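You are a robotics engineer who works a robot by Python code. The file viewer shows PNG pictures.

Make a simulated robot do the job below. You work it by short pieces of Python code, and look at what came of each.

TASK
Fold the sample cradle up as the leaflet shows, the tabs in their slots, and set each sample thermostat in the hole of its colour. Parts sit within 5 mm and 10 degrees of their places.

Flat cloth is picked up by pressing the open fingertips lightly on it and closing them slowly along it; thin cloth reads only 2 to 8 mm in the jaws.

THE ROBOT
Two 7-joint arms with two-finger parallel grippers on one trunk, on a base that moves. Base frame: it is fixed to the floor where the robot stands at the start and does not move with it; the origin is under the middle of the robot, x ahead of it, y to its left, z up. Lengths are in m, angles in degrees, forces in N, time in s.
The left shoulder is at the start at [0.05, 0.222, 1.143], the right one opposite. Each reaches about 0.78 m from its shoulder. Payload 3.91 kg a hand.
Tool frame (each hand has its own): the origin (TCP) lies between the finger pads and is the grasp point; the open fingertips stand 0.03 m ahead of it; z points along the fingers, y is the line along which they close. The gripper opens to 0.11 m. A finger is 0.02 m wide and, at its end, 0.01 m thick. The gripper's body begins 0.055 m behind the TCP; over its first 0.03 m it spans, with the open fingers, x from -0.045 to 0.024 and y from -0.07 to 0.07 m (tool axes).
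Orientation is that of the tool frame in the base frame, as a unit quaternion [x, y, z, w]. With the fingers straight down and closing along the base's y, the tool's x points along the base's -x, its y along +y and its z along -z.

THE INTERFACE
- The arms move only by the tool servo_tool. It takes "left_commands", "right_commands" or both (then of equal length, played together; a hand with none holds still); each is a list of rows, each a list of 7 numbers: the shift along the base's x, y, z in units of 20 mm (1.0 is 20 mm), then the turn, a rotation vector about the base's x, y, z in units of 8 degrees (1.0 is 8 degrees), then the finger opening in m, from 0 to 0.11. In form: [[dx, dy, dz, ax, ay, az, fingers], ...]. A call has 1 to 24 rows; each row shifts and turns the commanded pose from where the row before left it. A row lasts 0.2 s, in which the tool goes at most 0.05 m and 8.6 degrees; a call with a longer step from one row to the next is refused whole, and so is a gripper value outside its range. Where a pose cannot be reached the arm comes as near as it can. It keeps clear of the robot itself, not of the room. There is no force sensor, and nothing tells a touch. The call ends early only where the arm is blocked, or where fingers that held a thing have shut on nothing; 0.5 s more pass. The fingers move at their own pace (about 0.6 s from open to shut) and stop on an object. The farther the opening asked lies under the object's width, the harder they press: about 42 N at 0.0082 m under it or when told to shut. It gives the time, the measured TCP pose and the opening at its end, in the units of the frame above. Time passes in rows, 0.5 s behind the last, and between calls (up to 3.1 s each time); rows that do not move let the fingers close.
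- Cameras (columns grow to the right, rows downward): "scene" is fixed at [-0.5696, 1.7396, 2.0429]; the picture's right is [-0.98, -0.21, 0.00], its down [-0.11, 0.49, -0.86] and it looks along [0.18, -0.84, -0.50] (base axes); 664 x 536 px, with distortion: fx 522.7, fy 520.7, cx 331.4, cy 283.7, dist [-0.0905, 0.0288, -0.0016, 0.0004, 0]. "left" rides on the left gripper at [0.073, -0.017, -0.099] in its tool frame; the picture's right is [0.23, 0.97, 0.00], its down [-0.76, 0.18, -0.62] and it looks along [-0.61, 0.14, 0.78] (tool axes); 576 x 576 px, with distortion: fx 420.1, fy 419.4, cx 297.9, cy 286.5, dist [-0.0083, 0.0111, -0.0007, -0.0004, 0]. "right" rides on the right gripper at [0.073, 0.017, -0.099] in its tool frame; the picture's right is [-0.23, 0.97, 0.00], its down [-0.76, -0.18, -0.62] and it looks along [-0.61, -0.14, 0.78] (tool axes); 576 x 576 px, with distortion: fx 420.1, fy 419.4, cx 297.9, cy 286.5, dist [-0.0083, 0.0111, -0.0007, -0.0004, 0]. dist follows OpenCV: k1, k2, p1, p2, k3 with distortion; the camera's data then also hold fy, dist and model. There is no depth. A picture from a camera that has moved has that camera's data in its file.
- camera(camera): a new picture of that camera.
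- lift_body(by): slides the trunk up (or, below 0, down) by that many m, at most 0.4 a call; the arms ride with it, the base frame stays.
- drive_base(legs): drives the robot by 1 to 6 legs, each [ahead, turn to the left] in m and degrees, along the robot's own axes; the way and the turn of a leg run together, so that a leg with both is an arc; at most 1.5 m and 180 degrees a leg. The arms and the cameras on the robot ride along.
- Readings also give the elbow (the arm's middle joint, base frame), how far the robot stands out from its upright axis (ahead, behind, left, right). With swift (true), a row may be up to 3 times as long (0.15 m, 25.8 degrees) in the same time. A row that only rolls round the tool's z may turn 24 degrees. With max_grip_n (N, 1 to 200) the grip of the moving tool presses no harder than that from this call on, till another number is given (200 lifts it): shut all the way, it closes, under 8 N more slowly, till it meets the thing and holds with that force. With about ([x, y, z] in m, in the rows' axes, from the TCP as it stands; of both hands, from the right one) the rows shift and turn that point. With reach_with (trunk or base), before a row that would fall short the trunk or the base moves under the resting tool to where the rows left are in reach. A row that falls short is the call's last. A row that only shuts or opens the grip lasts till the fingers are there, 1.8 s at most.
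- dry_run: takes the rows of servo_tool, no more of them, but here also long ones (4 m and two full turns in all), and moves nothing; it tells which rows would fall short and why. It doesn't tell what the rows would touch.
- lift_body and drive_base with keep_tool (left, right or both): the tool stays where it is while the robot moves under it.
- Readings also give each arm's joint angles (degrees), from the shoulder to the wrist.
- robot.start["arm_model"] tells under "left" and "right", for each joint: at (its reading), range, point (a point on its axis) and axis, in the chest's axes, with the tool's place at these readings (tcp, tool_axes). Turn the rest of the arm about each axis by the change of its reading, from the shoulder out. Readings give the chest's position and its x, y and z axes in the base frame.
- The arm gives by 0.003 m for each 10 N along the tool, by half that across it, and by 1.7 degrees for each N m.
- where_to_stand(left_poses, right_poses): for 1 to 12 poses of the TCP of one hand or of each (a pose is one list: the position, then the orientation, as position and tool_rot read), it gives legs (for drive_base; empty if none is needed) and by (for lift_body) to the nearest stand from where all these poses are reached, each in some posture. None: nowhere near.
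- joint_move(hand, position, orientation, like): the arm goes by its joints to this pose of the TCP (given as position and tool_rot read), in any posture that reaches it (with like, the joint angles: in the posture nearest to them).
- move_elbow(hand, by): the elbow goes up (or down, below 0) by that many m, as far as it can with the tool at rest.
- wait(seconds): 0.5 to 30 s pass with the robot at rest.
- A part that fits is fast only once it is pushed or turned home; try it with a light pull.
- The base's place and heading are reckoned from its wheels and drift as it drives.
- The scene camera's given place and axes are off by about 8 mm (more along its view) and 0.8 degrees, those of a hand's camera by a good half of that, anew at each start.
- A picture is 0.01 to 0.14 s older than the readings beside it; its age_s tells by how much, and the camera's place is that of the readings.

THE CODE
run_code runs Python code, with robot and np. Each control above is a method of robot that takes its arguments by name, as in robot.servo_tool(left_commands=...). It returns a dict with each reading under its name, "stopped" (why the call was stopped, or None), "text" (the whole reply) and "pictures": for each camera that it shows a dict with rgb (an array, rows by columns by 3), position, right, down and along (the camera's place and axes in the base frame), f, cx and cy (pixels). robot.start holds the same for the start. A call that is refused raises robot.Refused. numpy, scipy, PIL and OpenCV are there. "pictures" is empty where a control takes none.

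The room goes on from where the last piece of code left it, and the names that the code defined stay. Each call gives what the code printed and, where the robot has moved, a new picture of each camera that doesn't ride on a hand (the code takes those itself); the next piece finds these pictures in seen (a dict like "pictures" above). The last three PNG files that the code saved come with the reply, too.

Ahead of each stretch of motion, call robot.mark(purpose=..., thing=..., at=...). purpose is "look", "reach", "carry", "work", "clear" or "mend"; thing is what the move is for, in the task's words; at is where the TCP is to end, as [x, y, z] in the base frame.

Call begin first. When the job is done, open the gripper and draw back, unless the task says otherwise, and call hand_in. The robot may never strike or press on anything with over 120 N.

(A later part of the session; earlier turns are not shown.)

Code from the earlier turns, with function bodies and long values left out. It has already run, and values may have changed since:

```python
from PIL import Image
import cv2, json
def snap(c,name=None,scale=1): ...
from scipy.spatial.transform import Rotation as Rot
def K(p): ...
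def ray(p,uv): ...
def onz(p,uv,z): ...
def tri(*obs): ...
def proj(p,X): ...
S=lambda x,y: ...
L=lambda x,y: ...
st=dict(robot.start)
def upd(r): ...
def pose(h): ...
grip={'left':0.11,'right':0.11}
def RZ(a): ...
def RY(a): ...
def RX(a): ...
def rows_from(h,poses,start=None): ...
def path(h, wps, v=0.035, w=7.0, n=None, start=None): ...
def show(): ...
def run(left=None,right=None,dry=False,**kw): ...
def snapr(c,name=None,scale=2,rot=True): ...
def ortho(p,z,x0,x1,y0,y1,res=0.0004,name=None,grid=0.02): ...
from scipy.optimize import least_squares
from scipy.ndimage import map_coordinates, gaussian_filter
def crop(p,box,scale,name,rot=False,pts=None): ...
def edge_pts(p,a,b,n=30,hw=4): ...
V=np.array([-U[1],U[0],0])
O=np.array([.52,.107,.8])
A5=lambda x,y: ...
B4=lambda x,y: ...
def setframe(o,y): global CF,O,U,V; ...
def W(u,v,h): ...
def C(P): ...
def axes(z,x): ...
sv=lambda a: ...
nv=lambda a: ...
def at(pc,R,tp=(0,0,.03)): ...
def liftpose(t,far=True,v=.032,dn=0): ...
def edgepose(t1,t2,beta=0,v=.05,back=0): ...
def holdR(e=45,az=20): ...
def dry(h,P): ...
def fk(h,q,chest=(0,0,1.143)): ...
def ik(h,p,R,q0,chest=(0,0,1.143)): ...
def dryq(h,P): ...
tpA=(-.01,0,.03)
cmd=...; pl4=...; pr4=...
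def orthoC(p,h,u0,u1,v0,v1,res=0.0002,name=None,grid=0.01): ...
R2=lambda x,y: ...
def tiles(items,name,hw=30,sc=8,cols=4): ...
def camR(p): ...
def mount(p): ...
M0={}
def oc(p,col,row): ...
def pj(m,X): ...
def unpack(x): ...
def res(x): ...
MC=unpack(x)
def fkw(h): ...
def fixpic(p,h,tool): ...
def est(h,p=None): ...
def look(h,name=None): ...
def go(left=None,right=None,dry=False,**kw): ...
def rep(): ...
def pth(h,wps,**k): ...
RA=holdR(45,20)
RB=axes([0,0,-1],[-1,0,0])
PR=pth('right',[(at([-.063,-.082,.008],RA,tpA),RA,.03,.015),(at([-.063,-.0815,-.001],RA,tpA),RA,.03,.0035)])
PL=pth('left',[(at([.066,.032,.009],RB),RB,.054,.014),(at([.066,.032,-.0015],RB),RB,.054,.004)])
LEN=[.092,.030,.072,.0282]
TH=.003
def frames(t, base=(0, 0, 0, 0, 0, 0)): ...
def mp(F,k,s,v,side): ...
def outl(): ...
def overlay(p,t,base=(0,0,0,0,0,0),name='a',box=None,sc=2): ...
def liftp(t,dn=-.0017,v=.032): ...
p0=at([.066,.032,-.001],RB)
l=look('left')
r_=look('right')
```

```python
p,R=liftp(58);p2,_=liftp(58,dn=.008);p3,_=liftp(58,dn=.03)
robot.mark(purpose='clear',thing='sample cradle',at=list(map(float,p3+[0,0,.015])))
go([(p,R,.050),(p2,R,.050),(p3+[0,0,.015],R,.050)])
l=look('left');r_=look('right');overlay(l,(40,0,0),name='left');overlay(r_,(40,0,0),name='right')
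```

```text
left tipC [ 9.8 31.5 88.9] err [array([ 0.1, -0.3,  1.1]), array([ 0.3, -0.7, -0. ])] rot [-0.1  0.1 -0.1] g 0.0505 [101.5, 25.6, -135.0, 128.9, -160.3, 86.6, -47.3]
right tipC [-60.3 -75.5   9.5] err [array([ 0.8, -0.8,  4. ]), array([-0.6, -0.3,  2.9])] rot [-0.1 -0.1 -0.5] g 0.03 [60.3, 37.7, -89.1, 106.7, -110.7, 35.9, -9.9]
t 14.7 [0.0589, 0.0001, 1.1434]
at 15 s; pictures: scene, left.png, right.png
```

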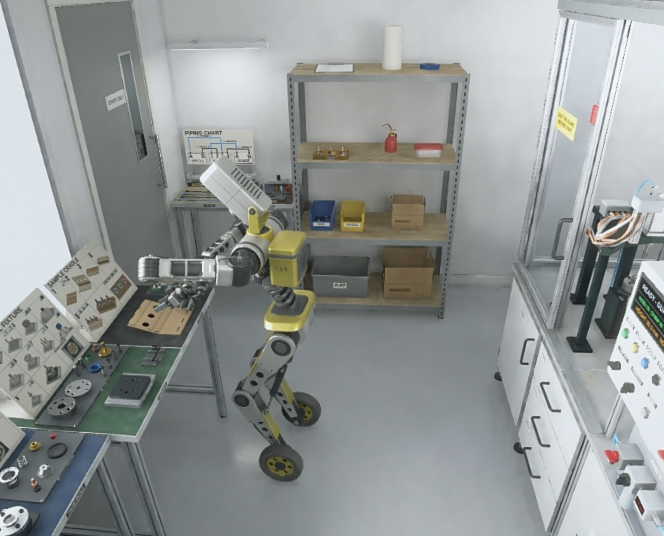

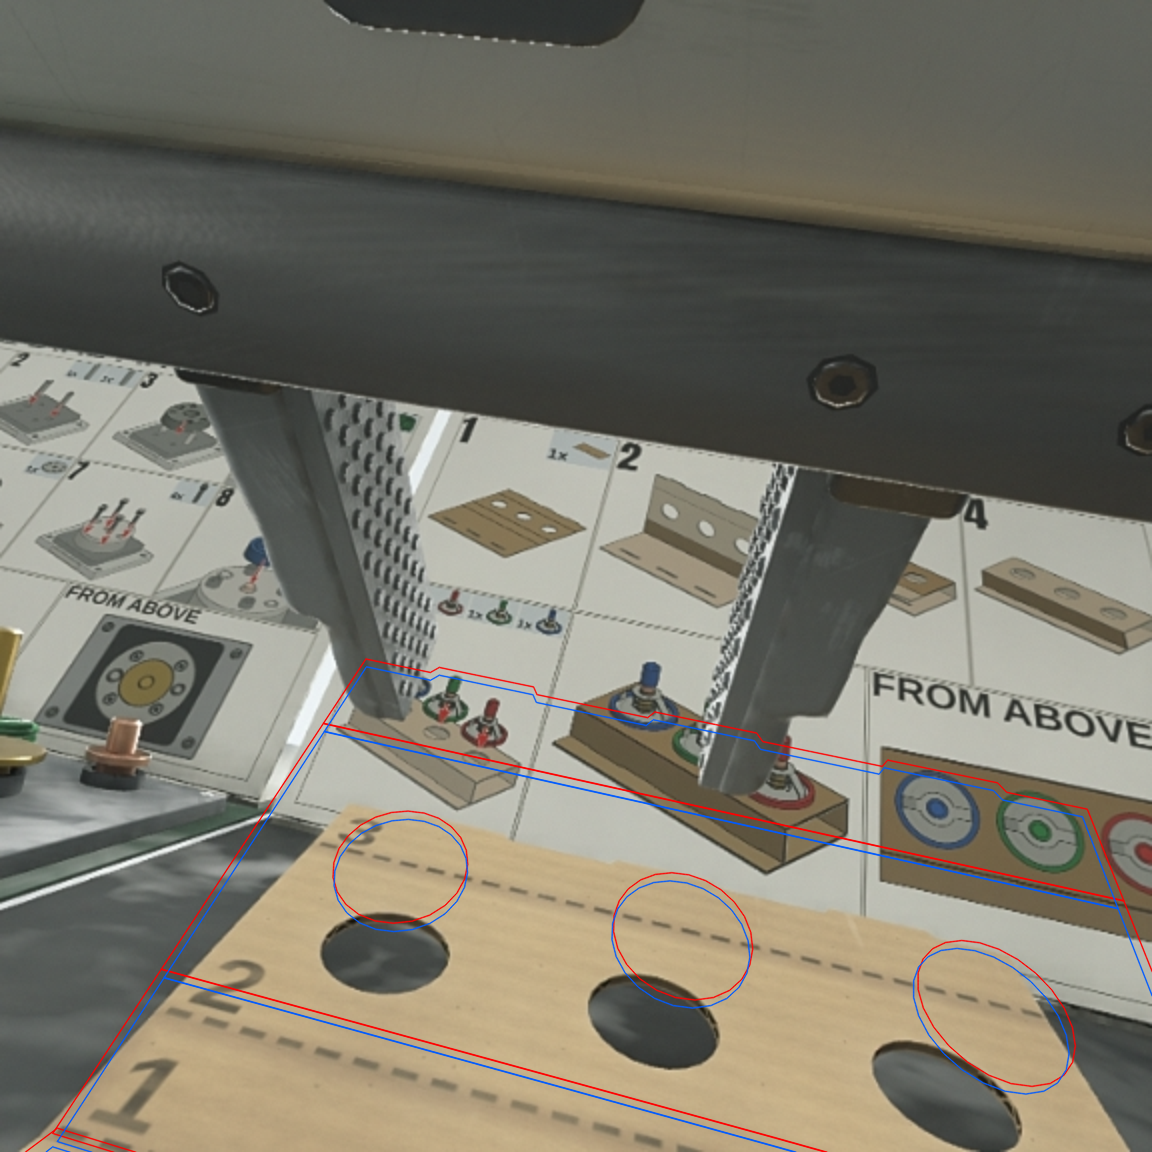

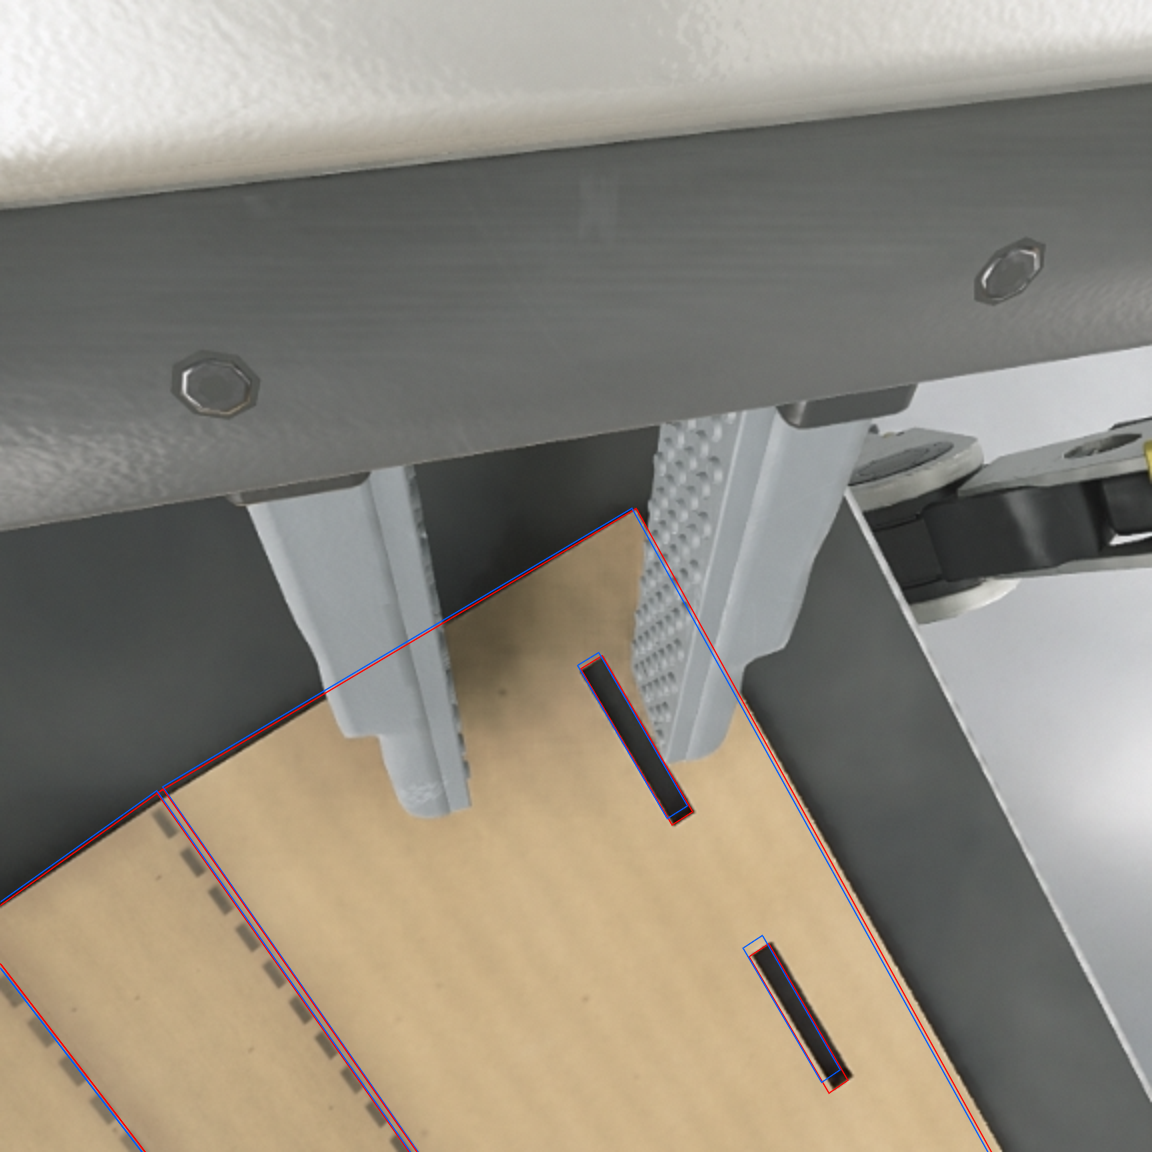

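```python
def fitpts(pts,t0,b0=(0,0,0,0,0,0),sb=(.003,.003,.0005,1,.3,.3),stt=(50,50,50)):
    # pts: (pic,(x,y) in the turned 2x picture,panel,s,v,side)
    def f(x):
        F=frames(x[:3],x[3:]);return np.r_[np.concatenate([(proj(p,mp(F,k,s,v,sd))[0]-R2(*xy)) for p,xy,k,s,v,sd in pts]),(x[3:]-b0)/sb,(x[:3]-t0)/stt]
    s=least_squares(f,np.r_[t0,b0].astype(float),x_scale=[1,1,1,.001,.001,.001,1,1,1]);print('t',s.x[:3].round(1),'base',(s.x[3:6]*1e3).round(1),s.x[6:].round(2),'res',s.fun[:-9].round(1));return s.x[:3],s.x[3:]
t,b=fitpts([(l,(385,953),2,.036,.064,1),(l,(654,1022),2,.036,0,1),(l,(947,1096),2,.036,-.064,1),(l,(347,805),3,.0282,.1,1),(l,(162,1010),2,.002,.1,1),(l,(1052,1016),3,.002,-.1,1),(l,(30,1128),1,.002,.1,1)],(20,0,0))
overlay(l,t,b,'a')
l6=l
```

```text
t [16.1  1.  -3.1] base [-3.2  1.7  0.2] [ 0.46  0.   -0.07] res [ 1.   0.9  0.7  0.9 -0.6 -0.1 -0.8 -0.1  4.8 -0.  -0.2 -1.1 -4.1 -0.7]
at 15 s; pictures: a.png
```

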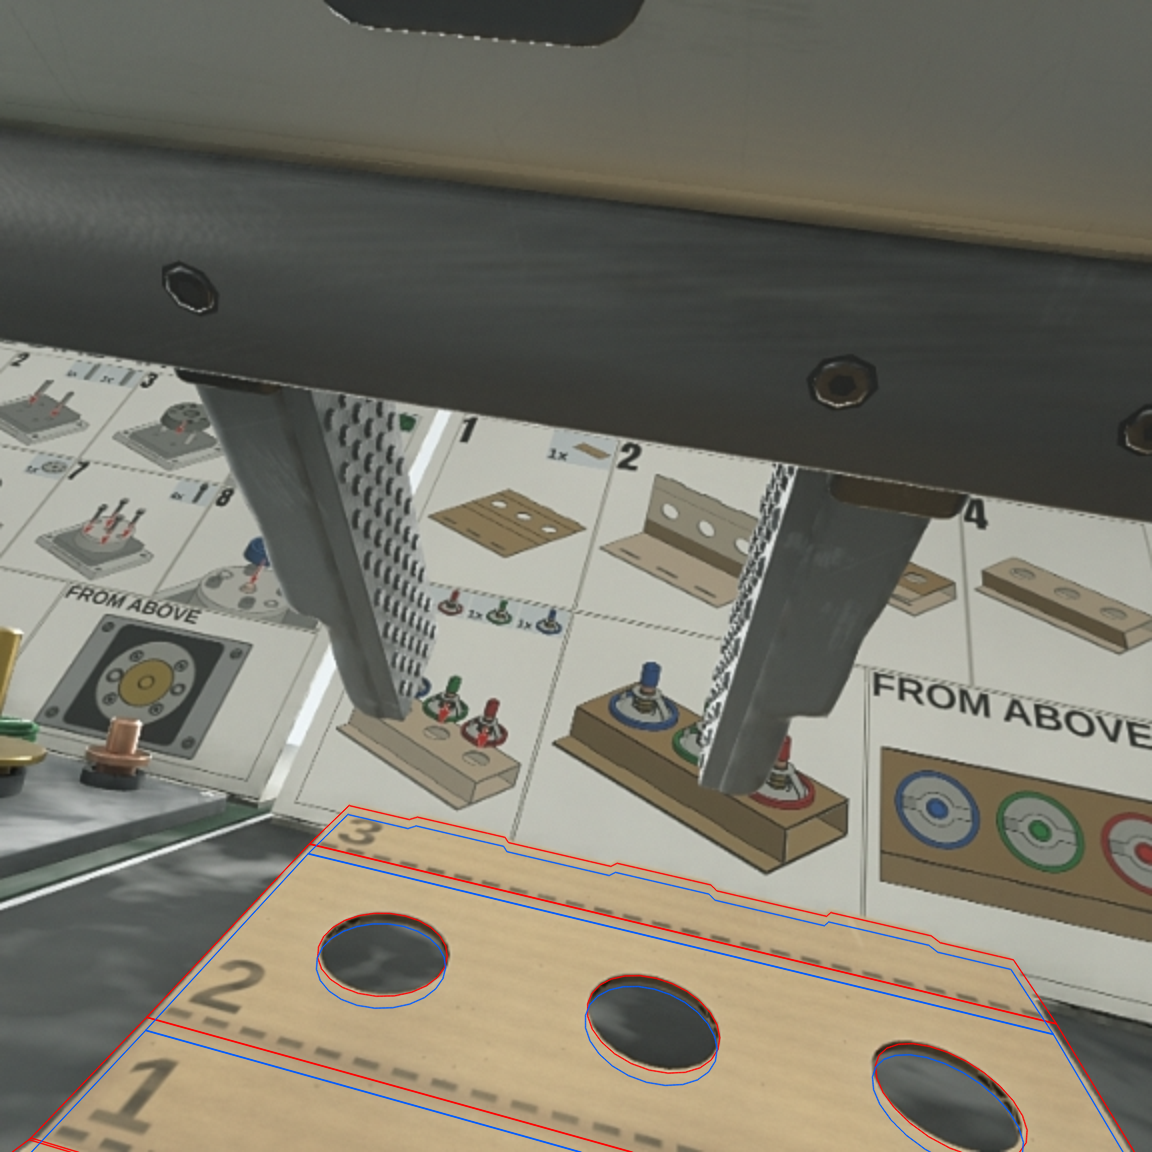

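```python
for xy in[(850,490),(1150,1085)]:print('table edge',C(onz(r_,R2(*xy),.8)))
BETA=30;VG=.032
def edgeR(f,beta=BETA):
    b=np.radians(beta);return axes(-np.cos(b)*sv(f)+np.sin(b)*np.array([0,-1,0]),[0,-1,0])
def scoop(E,f,g,ov=.022):
    R=edgeR(f);tip=np.array([E[0],VG-ov*np.tan(np.radians(BETA)),E[1]])-ov*sv(f)+g/2*nv(f)
    return at(tip,R),R,g
def Ech(a,r): return (r*np.cos(np.radians(a)),.0005+r*np.sin(np.radians(a)))
E0=np.array(Ech(16,.130))
pre=scoop(E0+[.022,.042],72,.06);dn=scoop(E0+[.004,0],70,.06)
P1=pth('left',[pre],w=8)+path('left',[(*dn,.013)],start=pre[:2])
P1=[(p,R,g if i<len(P1)-4 else .06) for i,(p,R,g) in enumerate(P1)]
P2=[scoop(Ech(a,r),f,g) for a,r,f,g in[(19,.131,70,.06),(24,.130,70,.06),(30,.1295,70,.056),(37,.129,70,.05),(44,.1285,71,.044),(51,.128,73,.038),(58,.128,76,.032),(65,.128,80,.026),(72,.128,85,.02),(78,.128,90,.014)]]
e=scoop(Ech(77,.128),90,.003);P2+=[(e[0],e[1],0.),(e[0],e[1],0.)]
for p,R,g in P1[::2]:
    print([(C(p+R.apply(q))*1e3).round() for q in([0,g/2,.03],[0,-g/2,.03],[.073,-.017,-.099])])
go(P1+P2,dry=True)
```

```text
table edge [-0.1291 -0.0822  0.    ]
table edge [-0.1292  0.0613  0.    ]
[array([14., 58., 84.]), array([18.,  8., 87.]), array([-129.,    5.,  106.])]
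[array([21., 60., 76.]), array([35., 10., 84.]), array([-104.,  -14.,  128.])]
[array([28., 58., 70.]), array([52., 12., 80.]), array([-73., -27., 150.])]
[array([34., 55., 66.]), array([68., 14., 77.]), array([-36., -34., 171.])]
[array([41., 50., 64.]), array([83., 16., 73.]), array([  5., -35., 188.])]
[array([48., 43., 64.]), array([98., 18., 69.]), array([ 48., -29., 201.])]
[array([58., 36., 66.]), array([113.,  19.,  65.]), array([ 92., -18., 207.])]
[array([69., 27., 70.]), array([127.,  19.,  61.]), array([135.,  -1., 208.])]
[array([83., 19., 76.]), array([140.,  19.,  57.]), array([174.,  21., 202.])]
[array([74., 19., 56.]), array([131.,  19.,  37.]), array([167.,  21., 181.])]
[array([65., 19., 36.]), array([121.,  19.,  16.]), array([160.,  21., 159.])]
DRY 33 every row is in reach
at 15 s; pictures: scene
```

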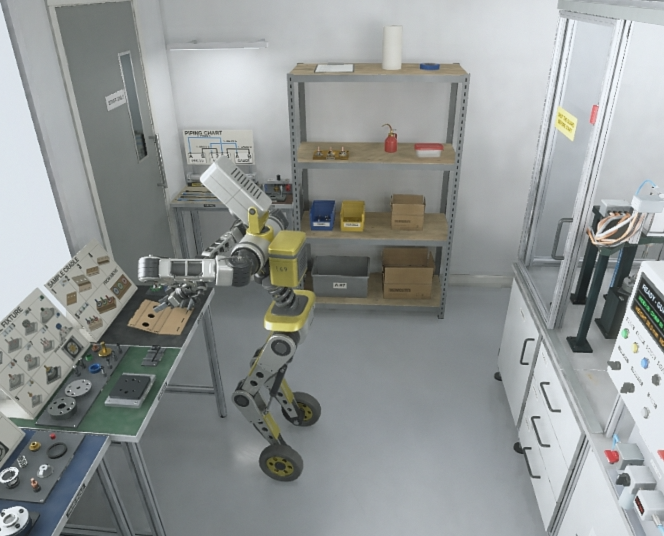

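```python
robot.mark(purpose='reach',thing='sample cradle, flap edge',at=list(map(float,P1[-1][0])))
r=go(P1)
if r and not r['stopped']:
    l7=look('left','a')
    robot.mark(purpose='work',thing='sample cradle, fold 1',at=list(map(float,P2[-1][0])))
    go(P2,max_grip_n=35)
l=look('left');r_=look('right');overlay(l,(53,28.5,8.5),name='left');overlay(r_,(53,28.5,8.5),name='right')
```

```text
left tipC [93.  21.  25.4] err [array([-0.1,  2.1,  0.2]), array([-0.3,  1.5, -1.4])] rot [-0.4  0.1 -0.1] g 0.0595 [76.3, 21.8, -92.2, 36.9, -56.0, 82.6, -68.8]
right tipC [-60.2 -75.3   9.7] err [array([ 0.8, -0.7,  4. ]), array([-0.5, -0.1,  3.1])] rot [ 0.  -0.2 -0.5] g 0.03 [60.3, 37.7, -89.1, 106.7, -110.7, 35.8, -9.9]
t 19.3 [0.0589, 0.0001, 1.1434]
left tipC [ 26.8  18.  100.8] err [array([-0.5, -2. , -2.6]), array([-0.3, -0.6, -2.3])] rot [-0.1  0.5  0.4] g 0.0026 [88.0, 48.9, -96.8, 95.7, -72.0, 58.4, -41.9]
right tipC [-60.9 -74.1   9.8] err [array([-1.3,  0.4,  4. ]), array([0.1, 1.2, 3.2])] rot [ 0.2 -0.3 -0.5] g 0.03 [60.3, 37.6, -89.0, 106.8, -110.9, 35.8, -9.7]
t 22.1 [0.0595, 0.0003, 1.1424]
at 22 s; pictures: scene, a.png, left.png, right.png
```

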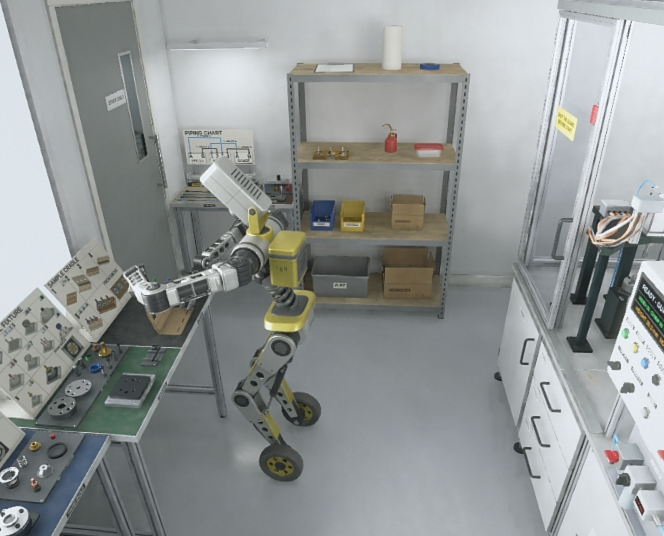

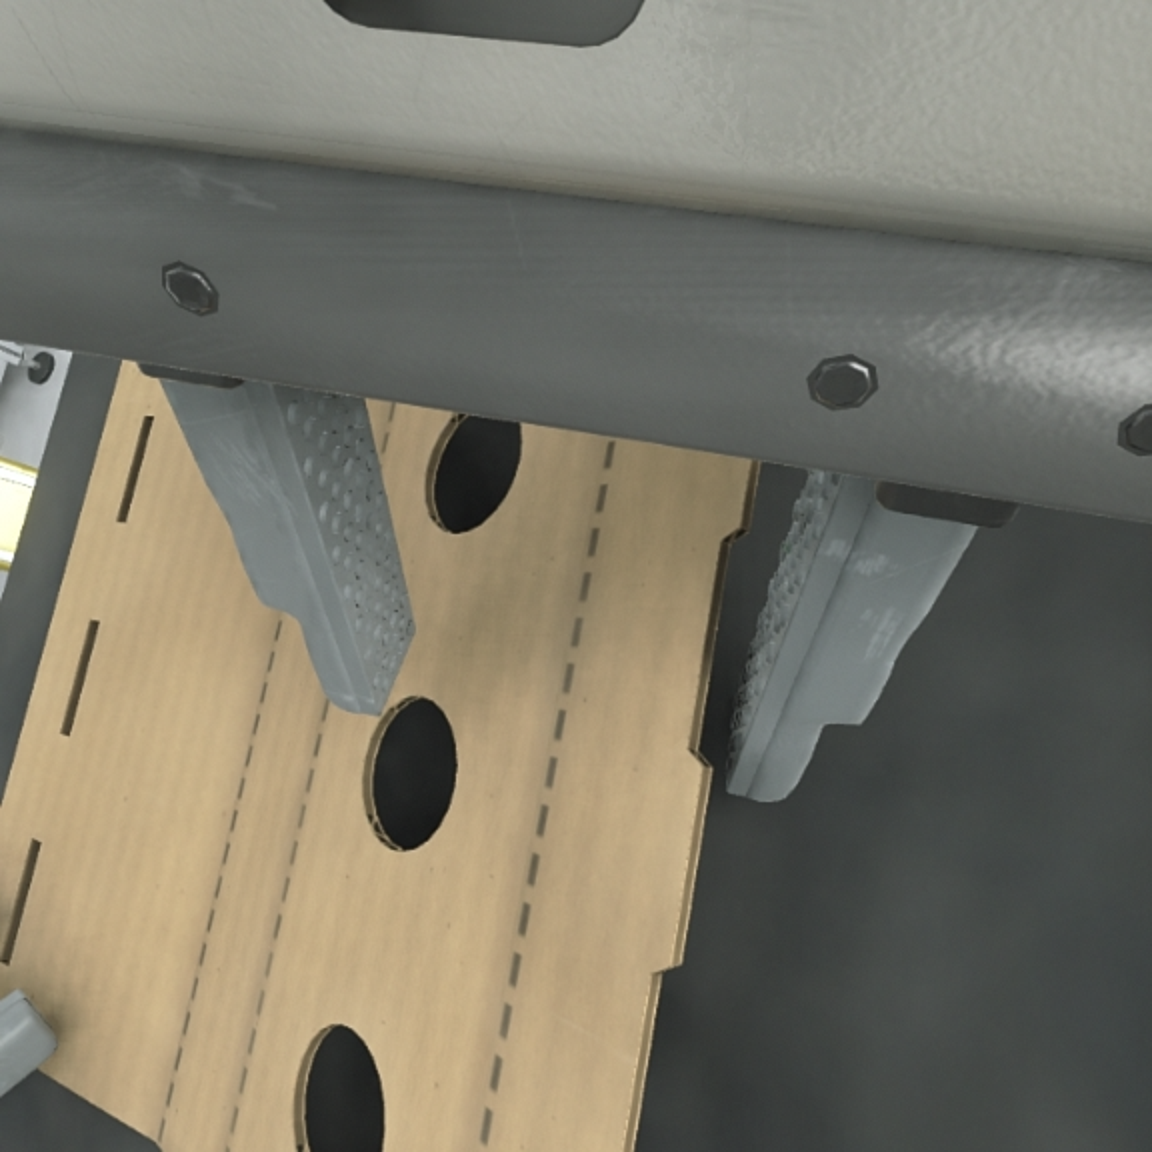

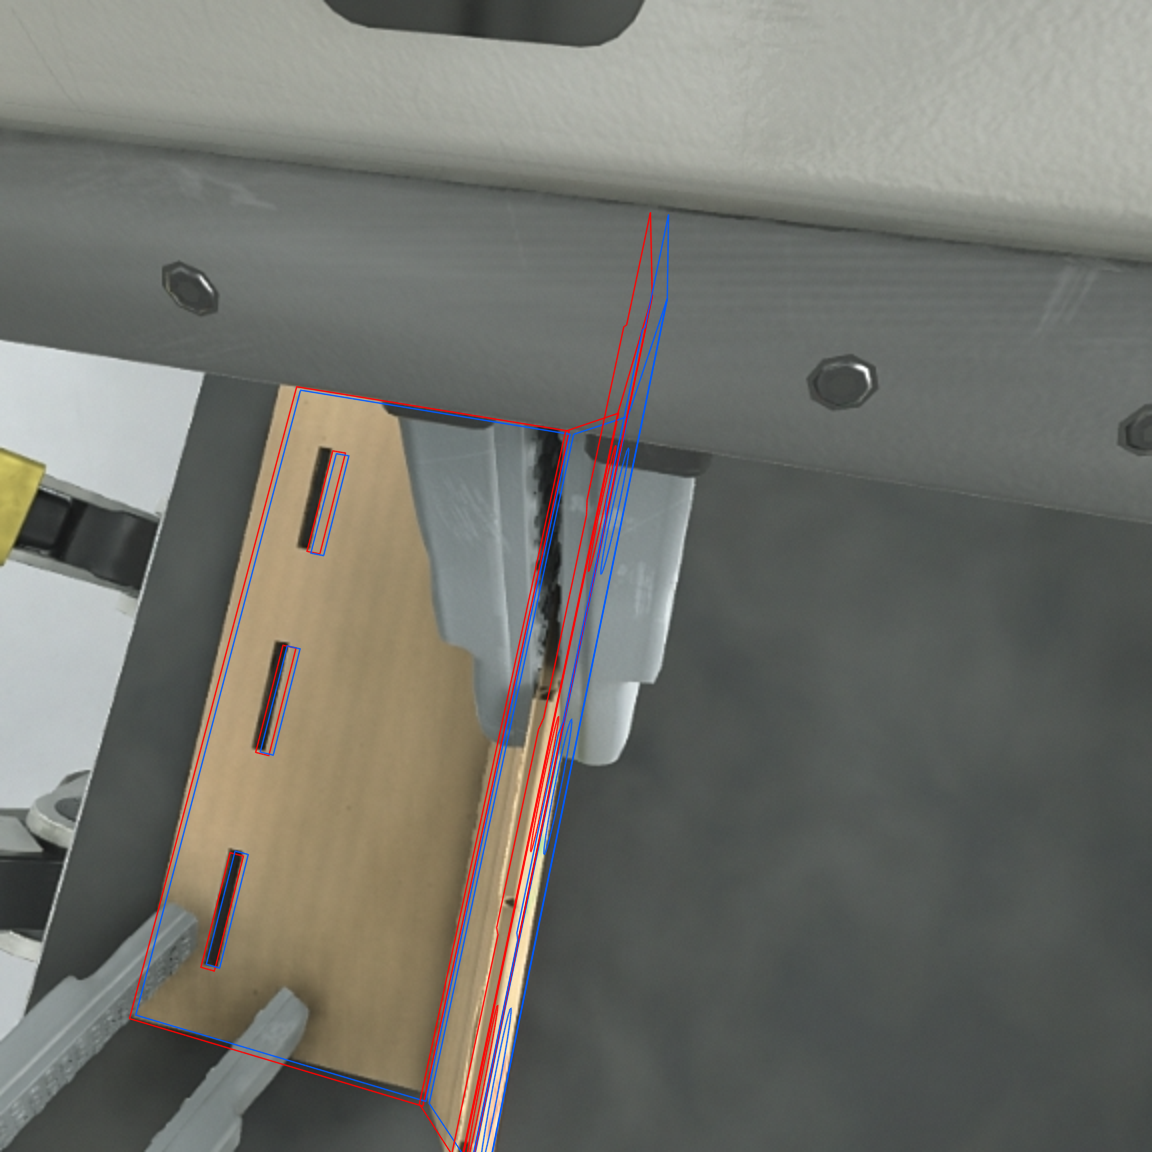

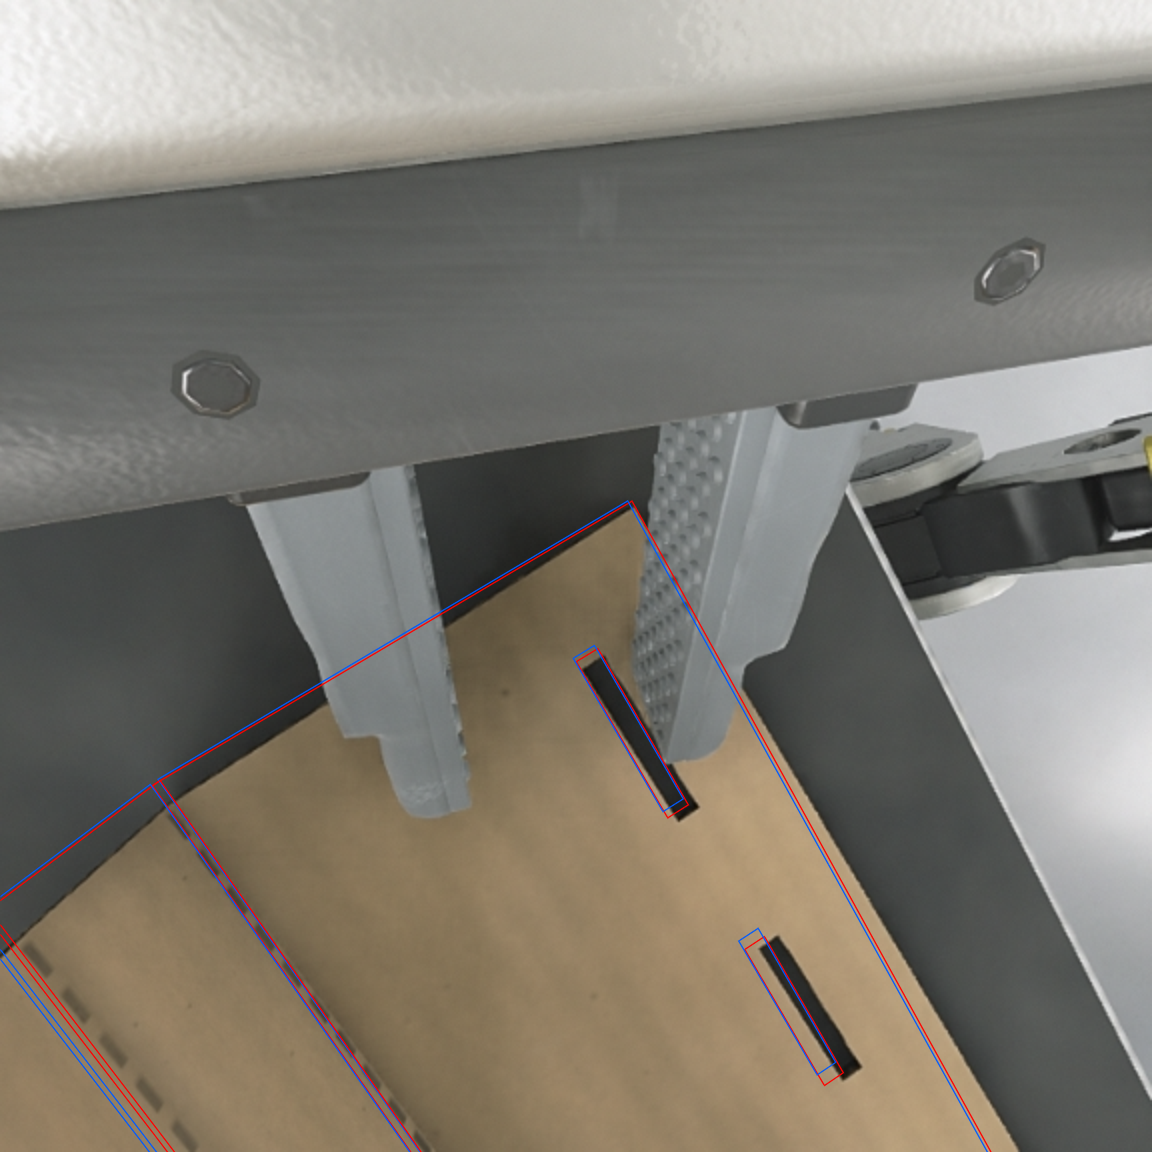

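```python
import itertools
def boxes(g):
    return [((-.011,.011),(g/2-.0003,g/2+.011),(.005,.031)),((-.011,.011),(-g/2-.011,-g/2+.0003),(.005,.031)),((-.011,.011),(g/2,g/2+.016),(-.055,.008)),((-.011,.011),(-g/2-.016,-g/2),(-.055,.008)),((-.045,.024),(-.07,.07),(-.14,-.055))]
def look(h,name=None):
    p=snapr(h,name);e=est(h,p);q=fixpic(p,h,e[:2]);q['hands']={k:((e[:2] if k==h else est(k)[:2]),st[k+'_grip_width']) for k in('left','right')};return q
def pin(p,X):
    X=np.atleast_2d(X)-p['position'];z=np.maximum(X@p['along'],.01);return np.c_[X@p['right']/z*p['f']+p['cx'],X@p['down']/z*p['fy']+p['cy']]
def robmask(p):
    m=np.zeros((576,576),np.uint8)
    for k,((t,R),g) in p['hands'].items():
        for i,bx in enumerate(boxes(g)):
            if k==p['hand'] and i==4: continue
            X=t+R.apply(list(itertools.product(*bx)))
            if ((X-p['position'])@p['along']).max()<.02: continue
            cv2.fillConvexPoly(m,cv2.convexHull(pin(p,X).astype(np.int32)),1)
    a,b=(310,402) if p['hand']=='left' else (400,308)
    cv2.fillConvexPoly(m,np.array([[0,a],[576,b],[576,576],[0,576]]),1)
    return cv2.dilate(m,np.ones((11,11),np.uint8))
def inside(k,s,v):
    w=np.abs(v-np.clip(np.round(v/.064),-1,1)*.064);ok=np.abs(v)<=.1
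    if k==0: return ok&(s>=-.092)&(s<=0)&~((np.abs(s+.072)<.0022)&(w<.0168))
    if k==1: return ok&(s>=0)&(s<=.03)
    if k==2: return ok&(s>=0)&(s<=.072)&(np.hypot(s-.036,w)>.015)
    return ok&(s>=0)&((s<=LEN[3])|((s<=.0311)&(w<.016-(s-LEN[3])*.586)))
def hits(p,F,uv):
    n=cv2.undistortPoints(uv[:,None].astype(float),K(p),np.array(p['dist']))[:,0]
    D=CF.inv().apply(np.outer(n[:,0],p['right'])+np.outer(n[:,1],p['down'])+p['along']);c=C(p['position']);H=np.zeros(len(uv),bool)
    for k,(o,s,nn,v) in enumerate(F):
        for sd in(-1,-.5,0,.5,1):
            t=((o+nn*sd*TH/2-c)@nn)/(D@nn+1e-12);X=c+D*t[:,None]-o;H|=(t>0)&inside(k,X@s,X@v)
    return H
SAMP=[]
for k,pts in outl():
    pts=np.array(pts)
    for a,b in zip(pts,pts[1:]):
        n=max(1,int(np.linalg.norm(b-a)/.003));d=(b-a)/np.linalg.norm(b-a)
        for f in (np.arange(n)+.5)/n:
            for sd in(1,-1): SAMP.append((k,*(a+(b-a)*f),sd,*d))
SAMP=np.array(SAMP)
def sx(F,Sm,eps=0):
    Fa=np.array(F)[Sm[:,0].astype(int)]
    return O+CF.apply(Fa[:,0]+Fa[:,1]*(Sm[:,1]+eps*Sm[:,4])[:,None]+Fa[:,3]*(Sm[:,2]+eps*Sm[:,5])[:,None]+Fa[:,2]*Sm[:,3:4]*TH/2)
def shifted(p,d):
    q=dict(p);q['position']=p['position']+CF.apply(d);q['tool']=(p['tool'][0]+CF.apply(d),p['tool'][1]);return q
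def fitsil(pics,t0,b0=(0,0,0,0,0,0),pts=(),sb=(.01,.01,.0007,5,.5,.5),stt=(30,30,30),extra=None,ks=(14,9,6,4,3,3)):
    x=np.r_[t0,b0,np.zeros(3*len(pics))].astype(float);x0=x.copy();ms=[robmask(p) for p in pics]
    cs=[]
    for p in pics:
        a=p['rgb'].astype(float);cs.append((gaussian_filter((a[...,0]-a[...,2])/(a[...,0]+a[...,2]+40),.6),a.mean(2)))
    for kk in ks:
        F=frames(x[:3],x[3:9]);Ms=[]
        for i,p0 in enumerate(pics):
            p=shifted(p0,x[9+3*i:12+3*i]);X=sx(F,SAMP);uv=proj(p,X);tg=proj(p,sx(F,SAMP,1e-4))-uv;tg/=np.linalg.norm(tg,axis=1)[:,None]+1e-12;n=np.c_[-tg[:,1],tg[:,0]]
            ok=(uv>4).all(1)&(uv<571).all(1)&((X-p['position'])@p['along']>.02);ii=np.where(ok)[0];ii=ii[ms[i][uv[ii,1].astype(int),uv[ii,0].astype(int)]==0]
            h1=hits(p,F,uv[ii]+n[ii]*.4);h2=hits(p,F,uv[ii]-n[ii]*.4);n[ii[h1]]*=-1;ii=ii[h1!=h2]
            s=np.arange(-kk-1,kk+1.01,.25);xy=uv[ii][:,None]+n[ii][:,None]*s[None,:,None]
            c=map_coordinates(cs[i][0],[xy[...,1],xy[...,0]],order=1,mode='nearest');lum=map_coordinates(cs[i][1],[xy[...,1],xy[...,0]],order=1,mode='nearest')
            g=c[:,:-8]-c[:,8:];gl=np.abs(lum[:,2:-6]-lum[:,6:-2]);ss=s[4:-4];j=(g*(1-.3*np.abs(ss)/kk)).argmax(1);good=g[np.arange(len(j)),j]>.035
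            w=gl**3*(np.abs(ss[None]-ss[j][:,None])<1.3)+1e-9*(ss[None]==ss[j][:,None]);off=(w*ss).sum(1)/w.sum(1)
            Ms.append((SAMP[ii[good]],(uv[ii]+n[ii]*off[:,None])[good],n[ii][good]))
        def f(x):
            F=frames(x[:3],x[3:9]);PS=[shifted(p,x[9+3*i:12+3*i]) for i,p in enumerate(pics)];r=[]
            for p,(Sm,q,n) in zip(PS,Ms):
                if len(Sm): e=((proj(p,sx(F,Sm))-q)*n).sum(1);sc=kk/4;r.append(.5*np.sign(e)*sc*np.sqrt(np.log1p((e/sc)**2)))
            for i,xy,k,s,v,sd in pts: r.append(proj(PS[i],mp(F,k,s,v,sd))[0]-R2(*xy))
            r+=[(x[3:9]-x0[3:9])/sb,(x[:3]-t0)/stt,x[9:]/.0008]
            if extra: r.append(extra(x,F,PS))
            return np.concatenate(r)
        s=least_squares(f,x,x_scale=np.r_[1,1,1,.001,.001,.001,1,1,1,[.001]*(3*len(pics))]);x=s.x
    sd=np.sqrt(np.diag(np.linalg.inv(s.jac.T@s.jac)));N=[len(m[0]) for m in Ms]
    print('t',x[:3].round(1),'+-',sd[:3].round(1),'base',(x[3:6]*1e3).round(1),x[6:9].round(2),'cam',(x[9:]*1e3).round(1),'n',N,'med',np.median(np.abs(s.fun[:sum(N)]*2)).round(2))
    return x[:3],x[3:9],[shifted(p,x[9+3*i:12+3*i]) for i,p in enumerate(pics)]
l=look('left');r_=look('right')
def held(x,F,PS):
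    t,R=PS[0]['tool'];tip=C(t+R.apply([0,0,.02]));o,s,n,v=F[3]
    return np.array([(tip-o)@n/.0005,CF.inv().apply(R.apply([0,1,0]))@s/.03])
t,b,PS=fitsil([l,r_],(65,12,13),(-.003,.002,0,1.7,0,0),extra=held)
overlay(PS[0],t,b,'a',(100,560,700,1152),4);overlay(PS[1],t,b,'b')
Image.fromarray(l['rgb'][::-1,::-1][310:576,190:340]).resize((750,1330),Image.BICUBIC).save('c.png')
def inpanel(F,k,tool):
    o,s,n,v=F[k];d=C(tool[0]+tool[1].apply([0,0,.03]))-o;return np.array([d@s,d@v,d@n])
print(inpanel(frames(t,b),3,PS[0]['tool']))
```

```text
t [65.4 11.1 12.8] +- [1.8 2.2 1.6] base [-2.8  4.1  0.2] [ 2.04 -0.17 -0.13] cam [-0.4  0.4  0.1  0.4 -0.4 -0.4] n [192, 120] med 0.17
[ 0.0027  0.0131 -0.    ]
at 22 s; pictures: a.png, b.png, c.png
```

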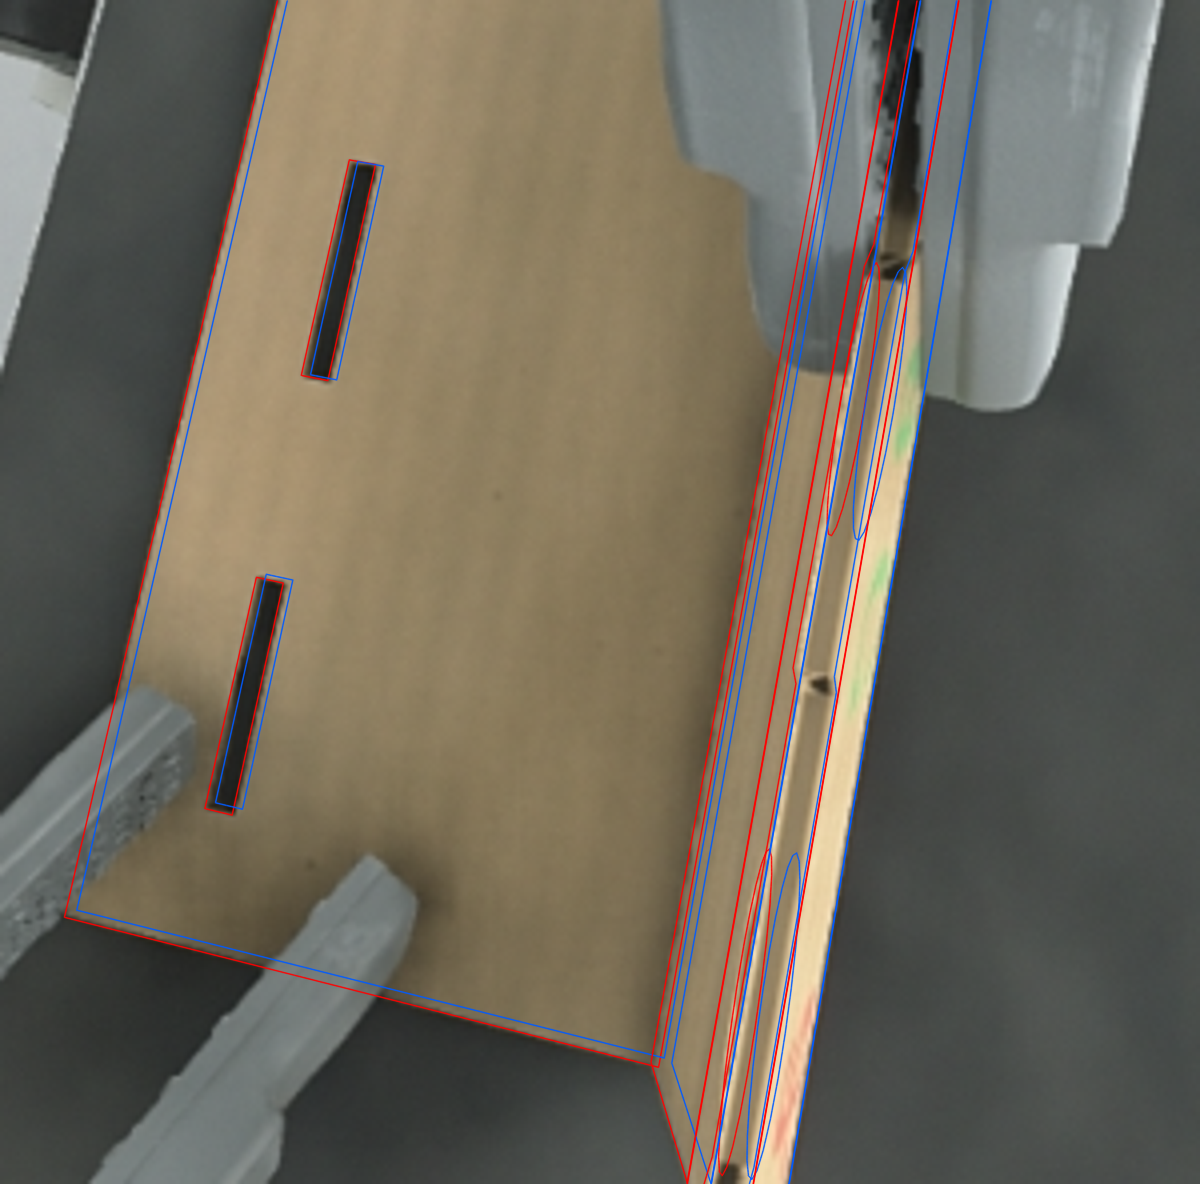

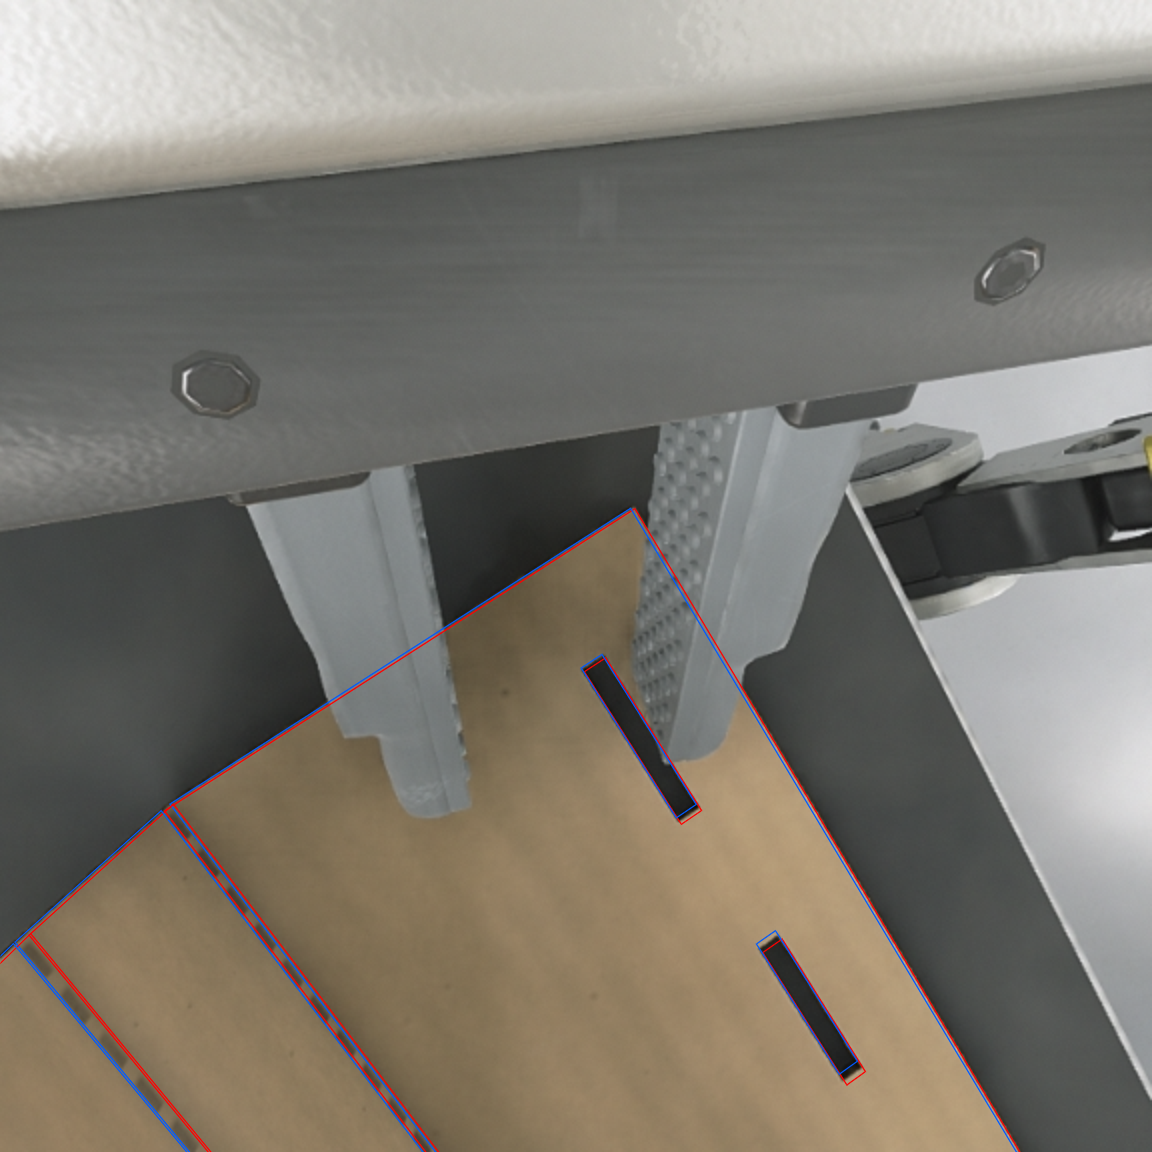

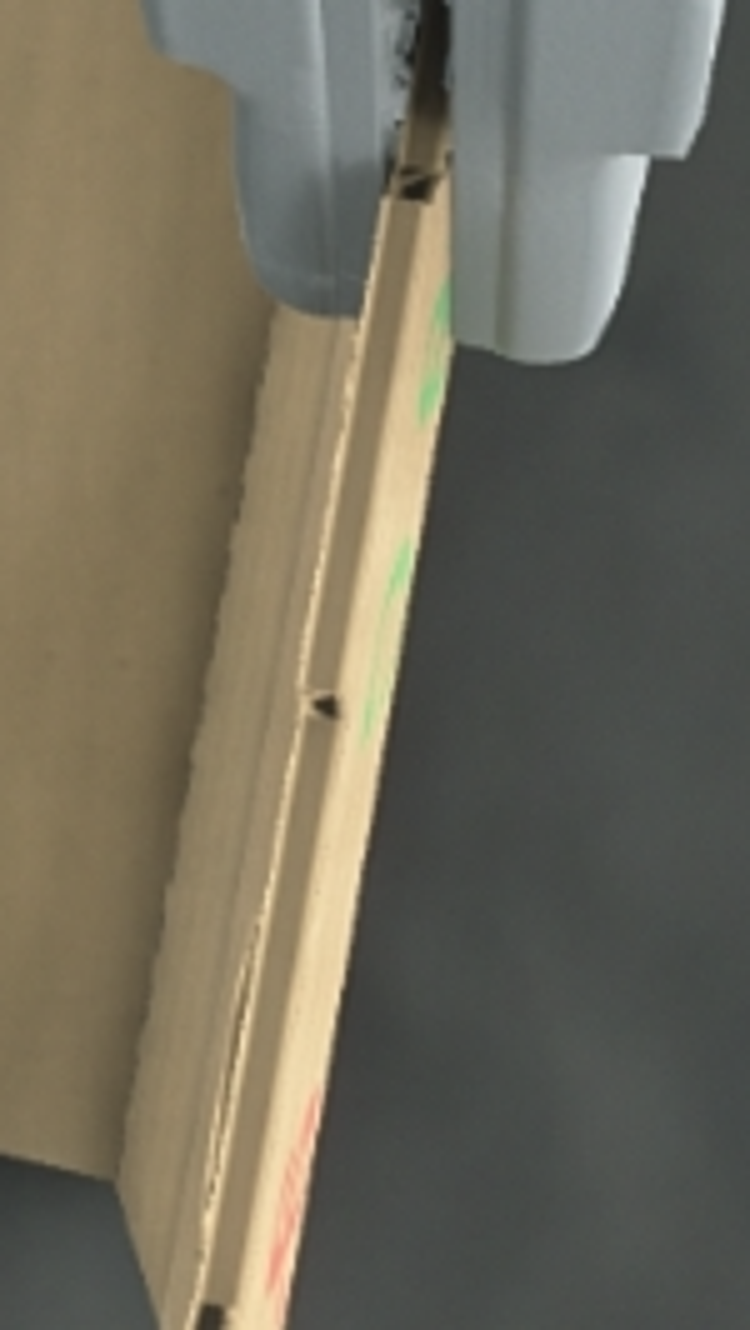

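```python
YAW=7.55
def rebase(b):
    global YAW
    o=W(b[0],b[1],0);YAW+=b[3];setframe(o,YAW);print('frame',O,YAW)
def toolpts(g,body=True):
    P=[]
    bs=[((-.01,.01),(g/2,g/2+.01),(.005,.03)),((-.01,.01),(-g/2-.01,-g/2),(.005,.03)),((-.01,.01),(g/2,g/2+.015),(-.055,.008)),((-.01,.01),(-g/2-.015,-g/2),(-.055,.008))]
    if body: bs+=[((-.045,.024),(-.07,.07),(-.085,-.055)),((-.05,.05),(-.05,.05),(-.22,-.085)),((.05,.1),(-.04,.04),(-.135,-.085))]
    for i,b_ in enumerate(bs):
        st_=.002 if i<4 else .006
        G=np.array(list(itertools.product(*[np.linspace(a,c,int((c-a)/st_)+2) for a,c in b_])))
        P.append(G[np.any([np.isclose(G[:,j],b_[j][0])|np.isclose(G[:,j],b_[j][1]) for j in range(3)],0)])
    return np.vstack(P)
def clear(F,tool,TP,ks=(1,2,3)):
    X=C(tool[0]+tool[1].apply(TP));out=[]
    for k in ks:
        o,s,n,v=F[k];d=X-o;Lk=.0311 if k==3 else LEN[k];c=-Lk/2 if k==0 else Lk/2
        q=np.c_[np.abs(d@s-c)-Lk/2,np.abs(d@v)-.1,np.abs(d@n)-TH/2];out.append((np.linalg.norm(np.maximum(q,0),axis=1)+np.minimum(q.max(1),0)).min())
    return (np.array(out)*1e3).round(1)
def tableclear(tool,TP):
    X=tool[0]+tool[1].apply(TP);u=(X-[.5181,.108,0])@RZ(7.55).apply([1,0,0]);q=np.c_[-.129-u,X[:,2]-.8]
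    return round(float((np.linalg.norm(np.maximum(q,0),axis=1)+np.minimum(q.max(1),0)).min()*1e3),1)
from scipy.spatial import cKDTree
def handclear(a,TA,b_,TB): return round(float(cKDTree(a[0]+a[1].apply(TA)).query(b_[0]+b_[1].apply(TB))[0].min()*1e3),1)
tl,tr=PS[0]['tool'],PS[1]['tool']
print(CF.inv().apply(tl[0]-cmd['left'][0]))
rebase(b)
GS,GV=.0027,.0131
def holdp(t):
    F=frames(t);R=edgeR(sum(t));o,s,n,v=F[3];return at(o+s*GS+v*GV,R),R
TS=[(69,10,11),(78,8,7),(87,6,4),(96,5,2),(104,5,1),(111,5,0),(114,8,0),(111,17,0),(107,27,0),(103,37,0),(98,47,0),(93,57,0),(88,66,0),(84,74,0),(81,80,0)]
TA=toolpts(.03);TB=toolpts(.003)
for t_ in TS: print(t_,clear(frames(t_),tr,TA),tableclear(holdp(t_),TB),handclear(tr,TA,holdp(t_),TB))
go([(*holdp(t_),0.) for t_ in TS],dry=True)
```

```text
[-0.0009 -0.0008 -0.0017]
frame [0.5148 0.1117 0.8   ] 9.588674854782317
(69, 10, 11) [36.  45.1 57.5] 97.9 122.7
(78, 8, 7) [35.3 40.5 45. ] 99.8 115.9
(87, 6, 4) [33.6 35.7 32.1] 99.7 109.8
(96, 5, 2) [31.  30.3 23.2] 97.2 96.5
(104, 5, 1) [27.1 24.9 21.6] 92.6 87.2
(111, 5, 0) [23.8 19.3 21.6] 87.1 85.0
(114, 8, 0) [22.5 15.4 22.5] 81.9 84.1
(111, 17, 0) [23.8 14.3 22. ] 77.4 84.1
(107, 27, 0) [25.7 13.3 18.6] 72.3 85.0
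(103, 37, 0) [27.6 12.  14.4] 63.2 86.2
(98, 47, 0) [30.1 11.  10.9] 52.1 82.6
(93, 57, 0) [32.   9.7 10.6] 40.6 78.9
(88, 66, 0) [33.3  8.4 12.3] 30.9 76.1
(84, 74, 0) [34.2  6.7  7.6] 21.6 73.4
(81, 80, 0) [34.8  4.8  4. ] 15.3 71.6
DRY 15 every row is in reach
at 22 s; pictures: scene
```

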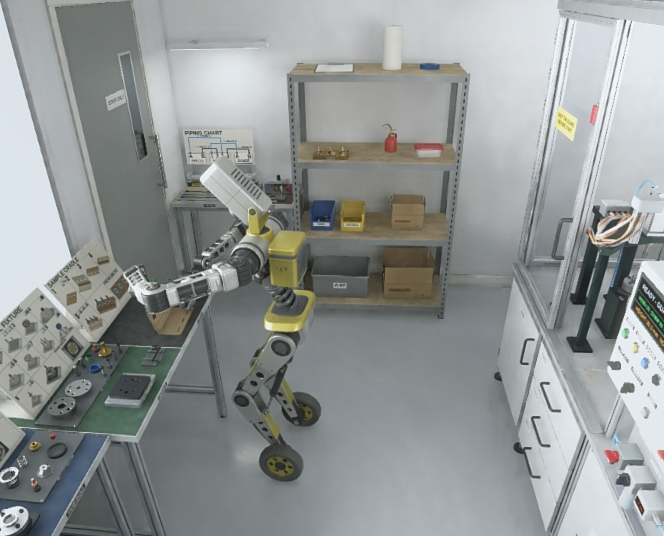

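```python
cmd['left']=(cmd['left'][0]+.8*(tl[0]-cmd['left'][0]),cmd['left'][1])
robot.mark(purpose='work',thing='sample cradle, fold 1',at=list(map(float,holdp(TS[6])[0])))
go([(*holdp(t_),0.) for t_ in TS[:7]])
l=look('left');r_=look('right')
def held(x,F,PS):
    t,R=PS[0]['tool'];tip=C(t+R.apply([0,0,.03]));o,s,n,v=F[3]
    return np.array([(tip-o)@n/.0005,CF.inv().apply(R.apply([0,1,0]))@s/.03,((tip-o)@s-GS)/.002])
t,b,PS=fitsil([l,r_],TS[6],extra=held,sb=(.01,.01,.002,5,1.5,1))
overlay(PS[0],t,b,'left');overlay(PS[1],t,b,'right');print(inpanel(frames(t,b),3,PS[0]['tool']))
```

```text
left tipC [-52.1  13.   93.7] err [array([-0.2,  0.7,  0.4]), array([-0.4, -1. ,  2.5])] rot [-0.   0.   0.1] g 0.002 [83.0, 62.3, -104.9, 137.2, -143.0, 48.5, 4.7]
right tipC [-61.2 -76.7  10.5] err [array([-1.6,  0.7,  3.9]), array([-0.4, -0.5,  4.8])] rot [ 0.1 -0.3 -0.5] g 0.03 [60.3, 37.6, -89.1, 106.7, -110.9, 35.7, -9.8]
t 23.9 [0.059, -0.0011, 1.1447]
t [113.7   7.9   1.1] +- [0.7 0.9 1.5] base [-1.8  0.8  0.4] [ 0.52 -0.76  0.12] cam [ 0.2  0.2 -0.2 -0.2 -0.2  0.1] n [162, 157] med 0.17
[0.0027 0.013  0.    ]
at 24 s; pictures: scene, left.png, right.png
```

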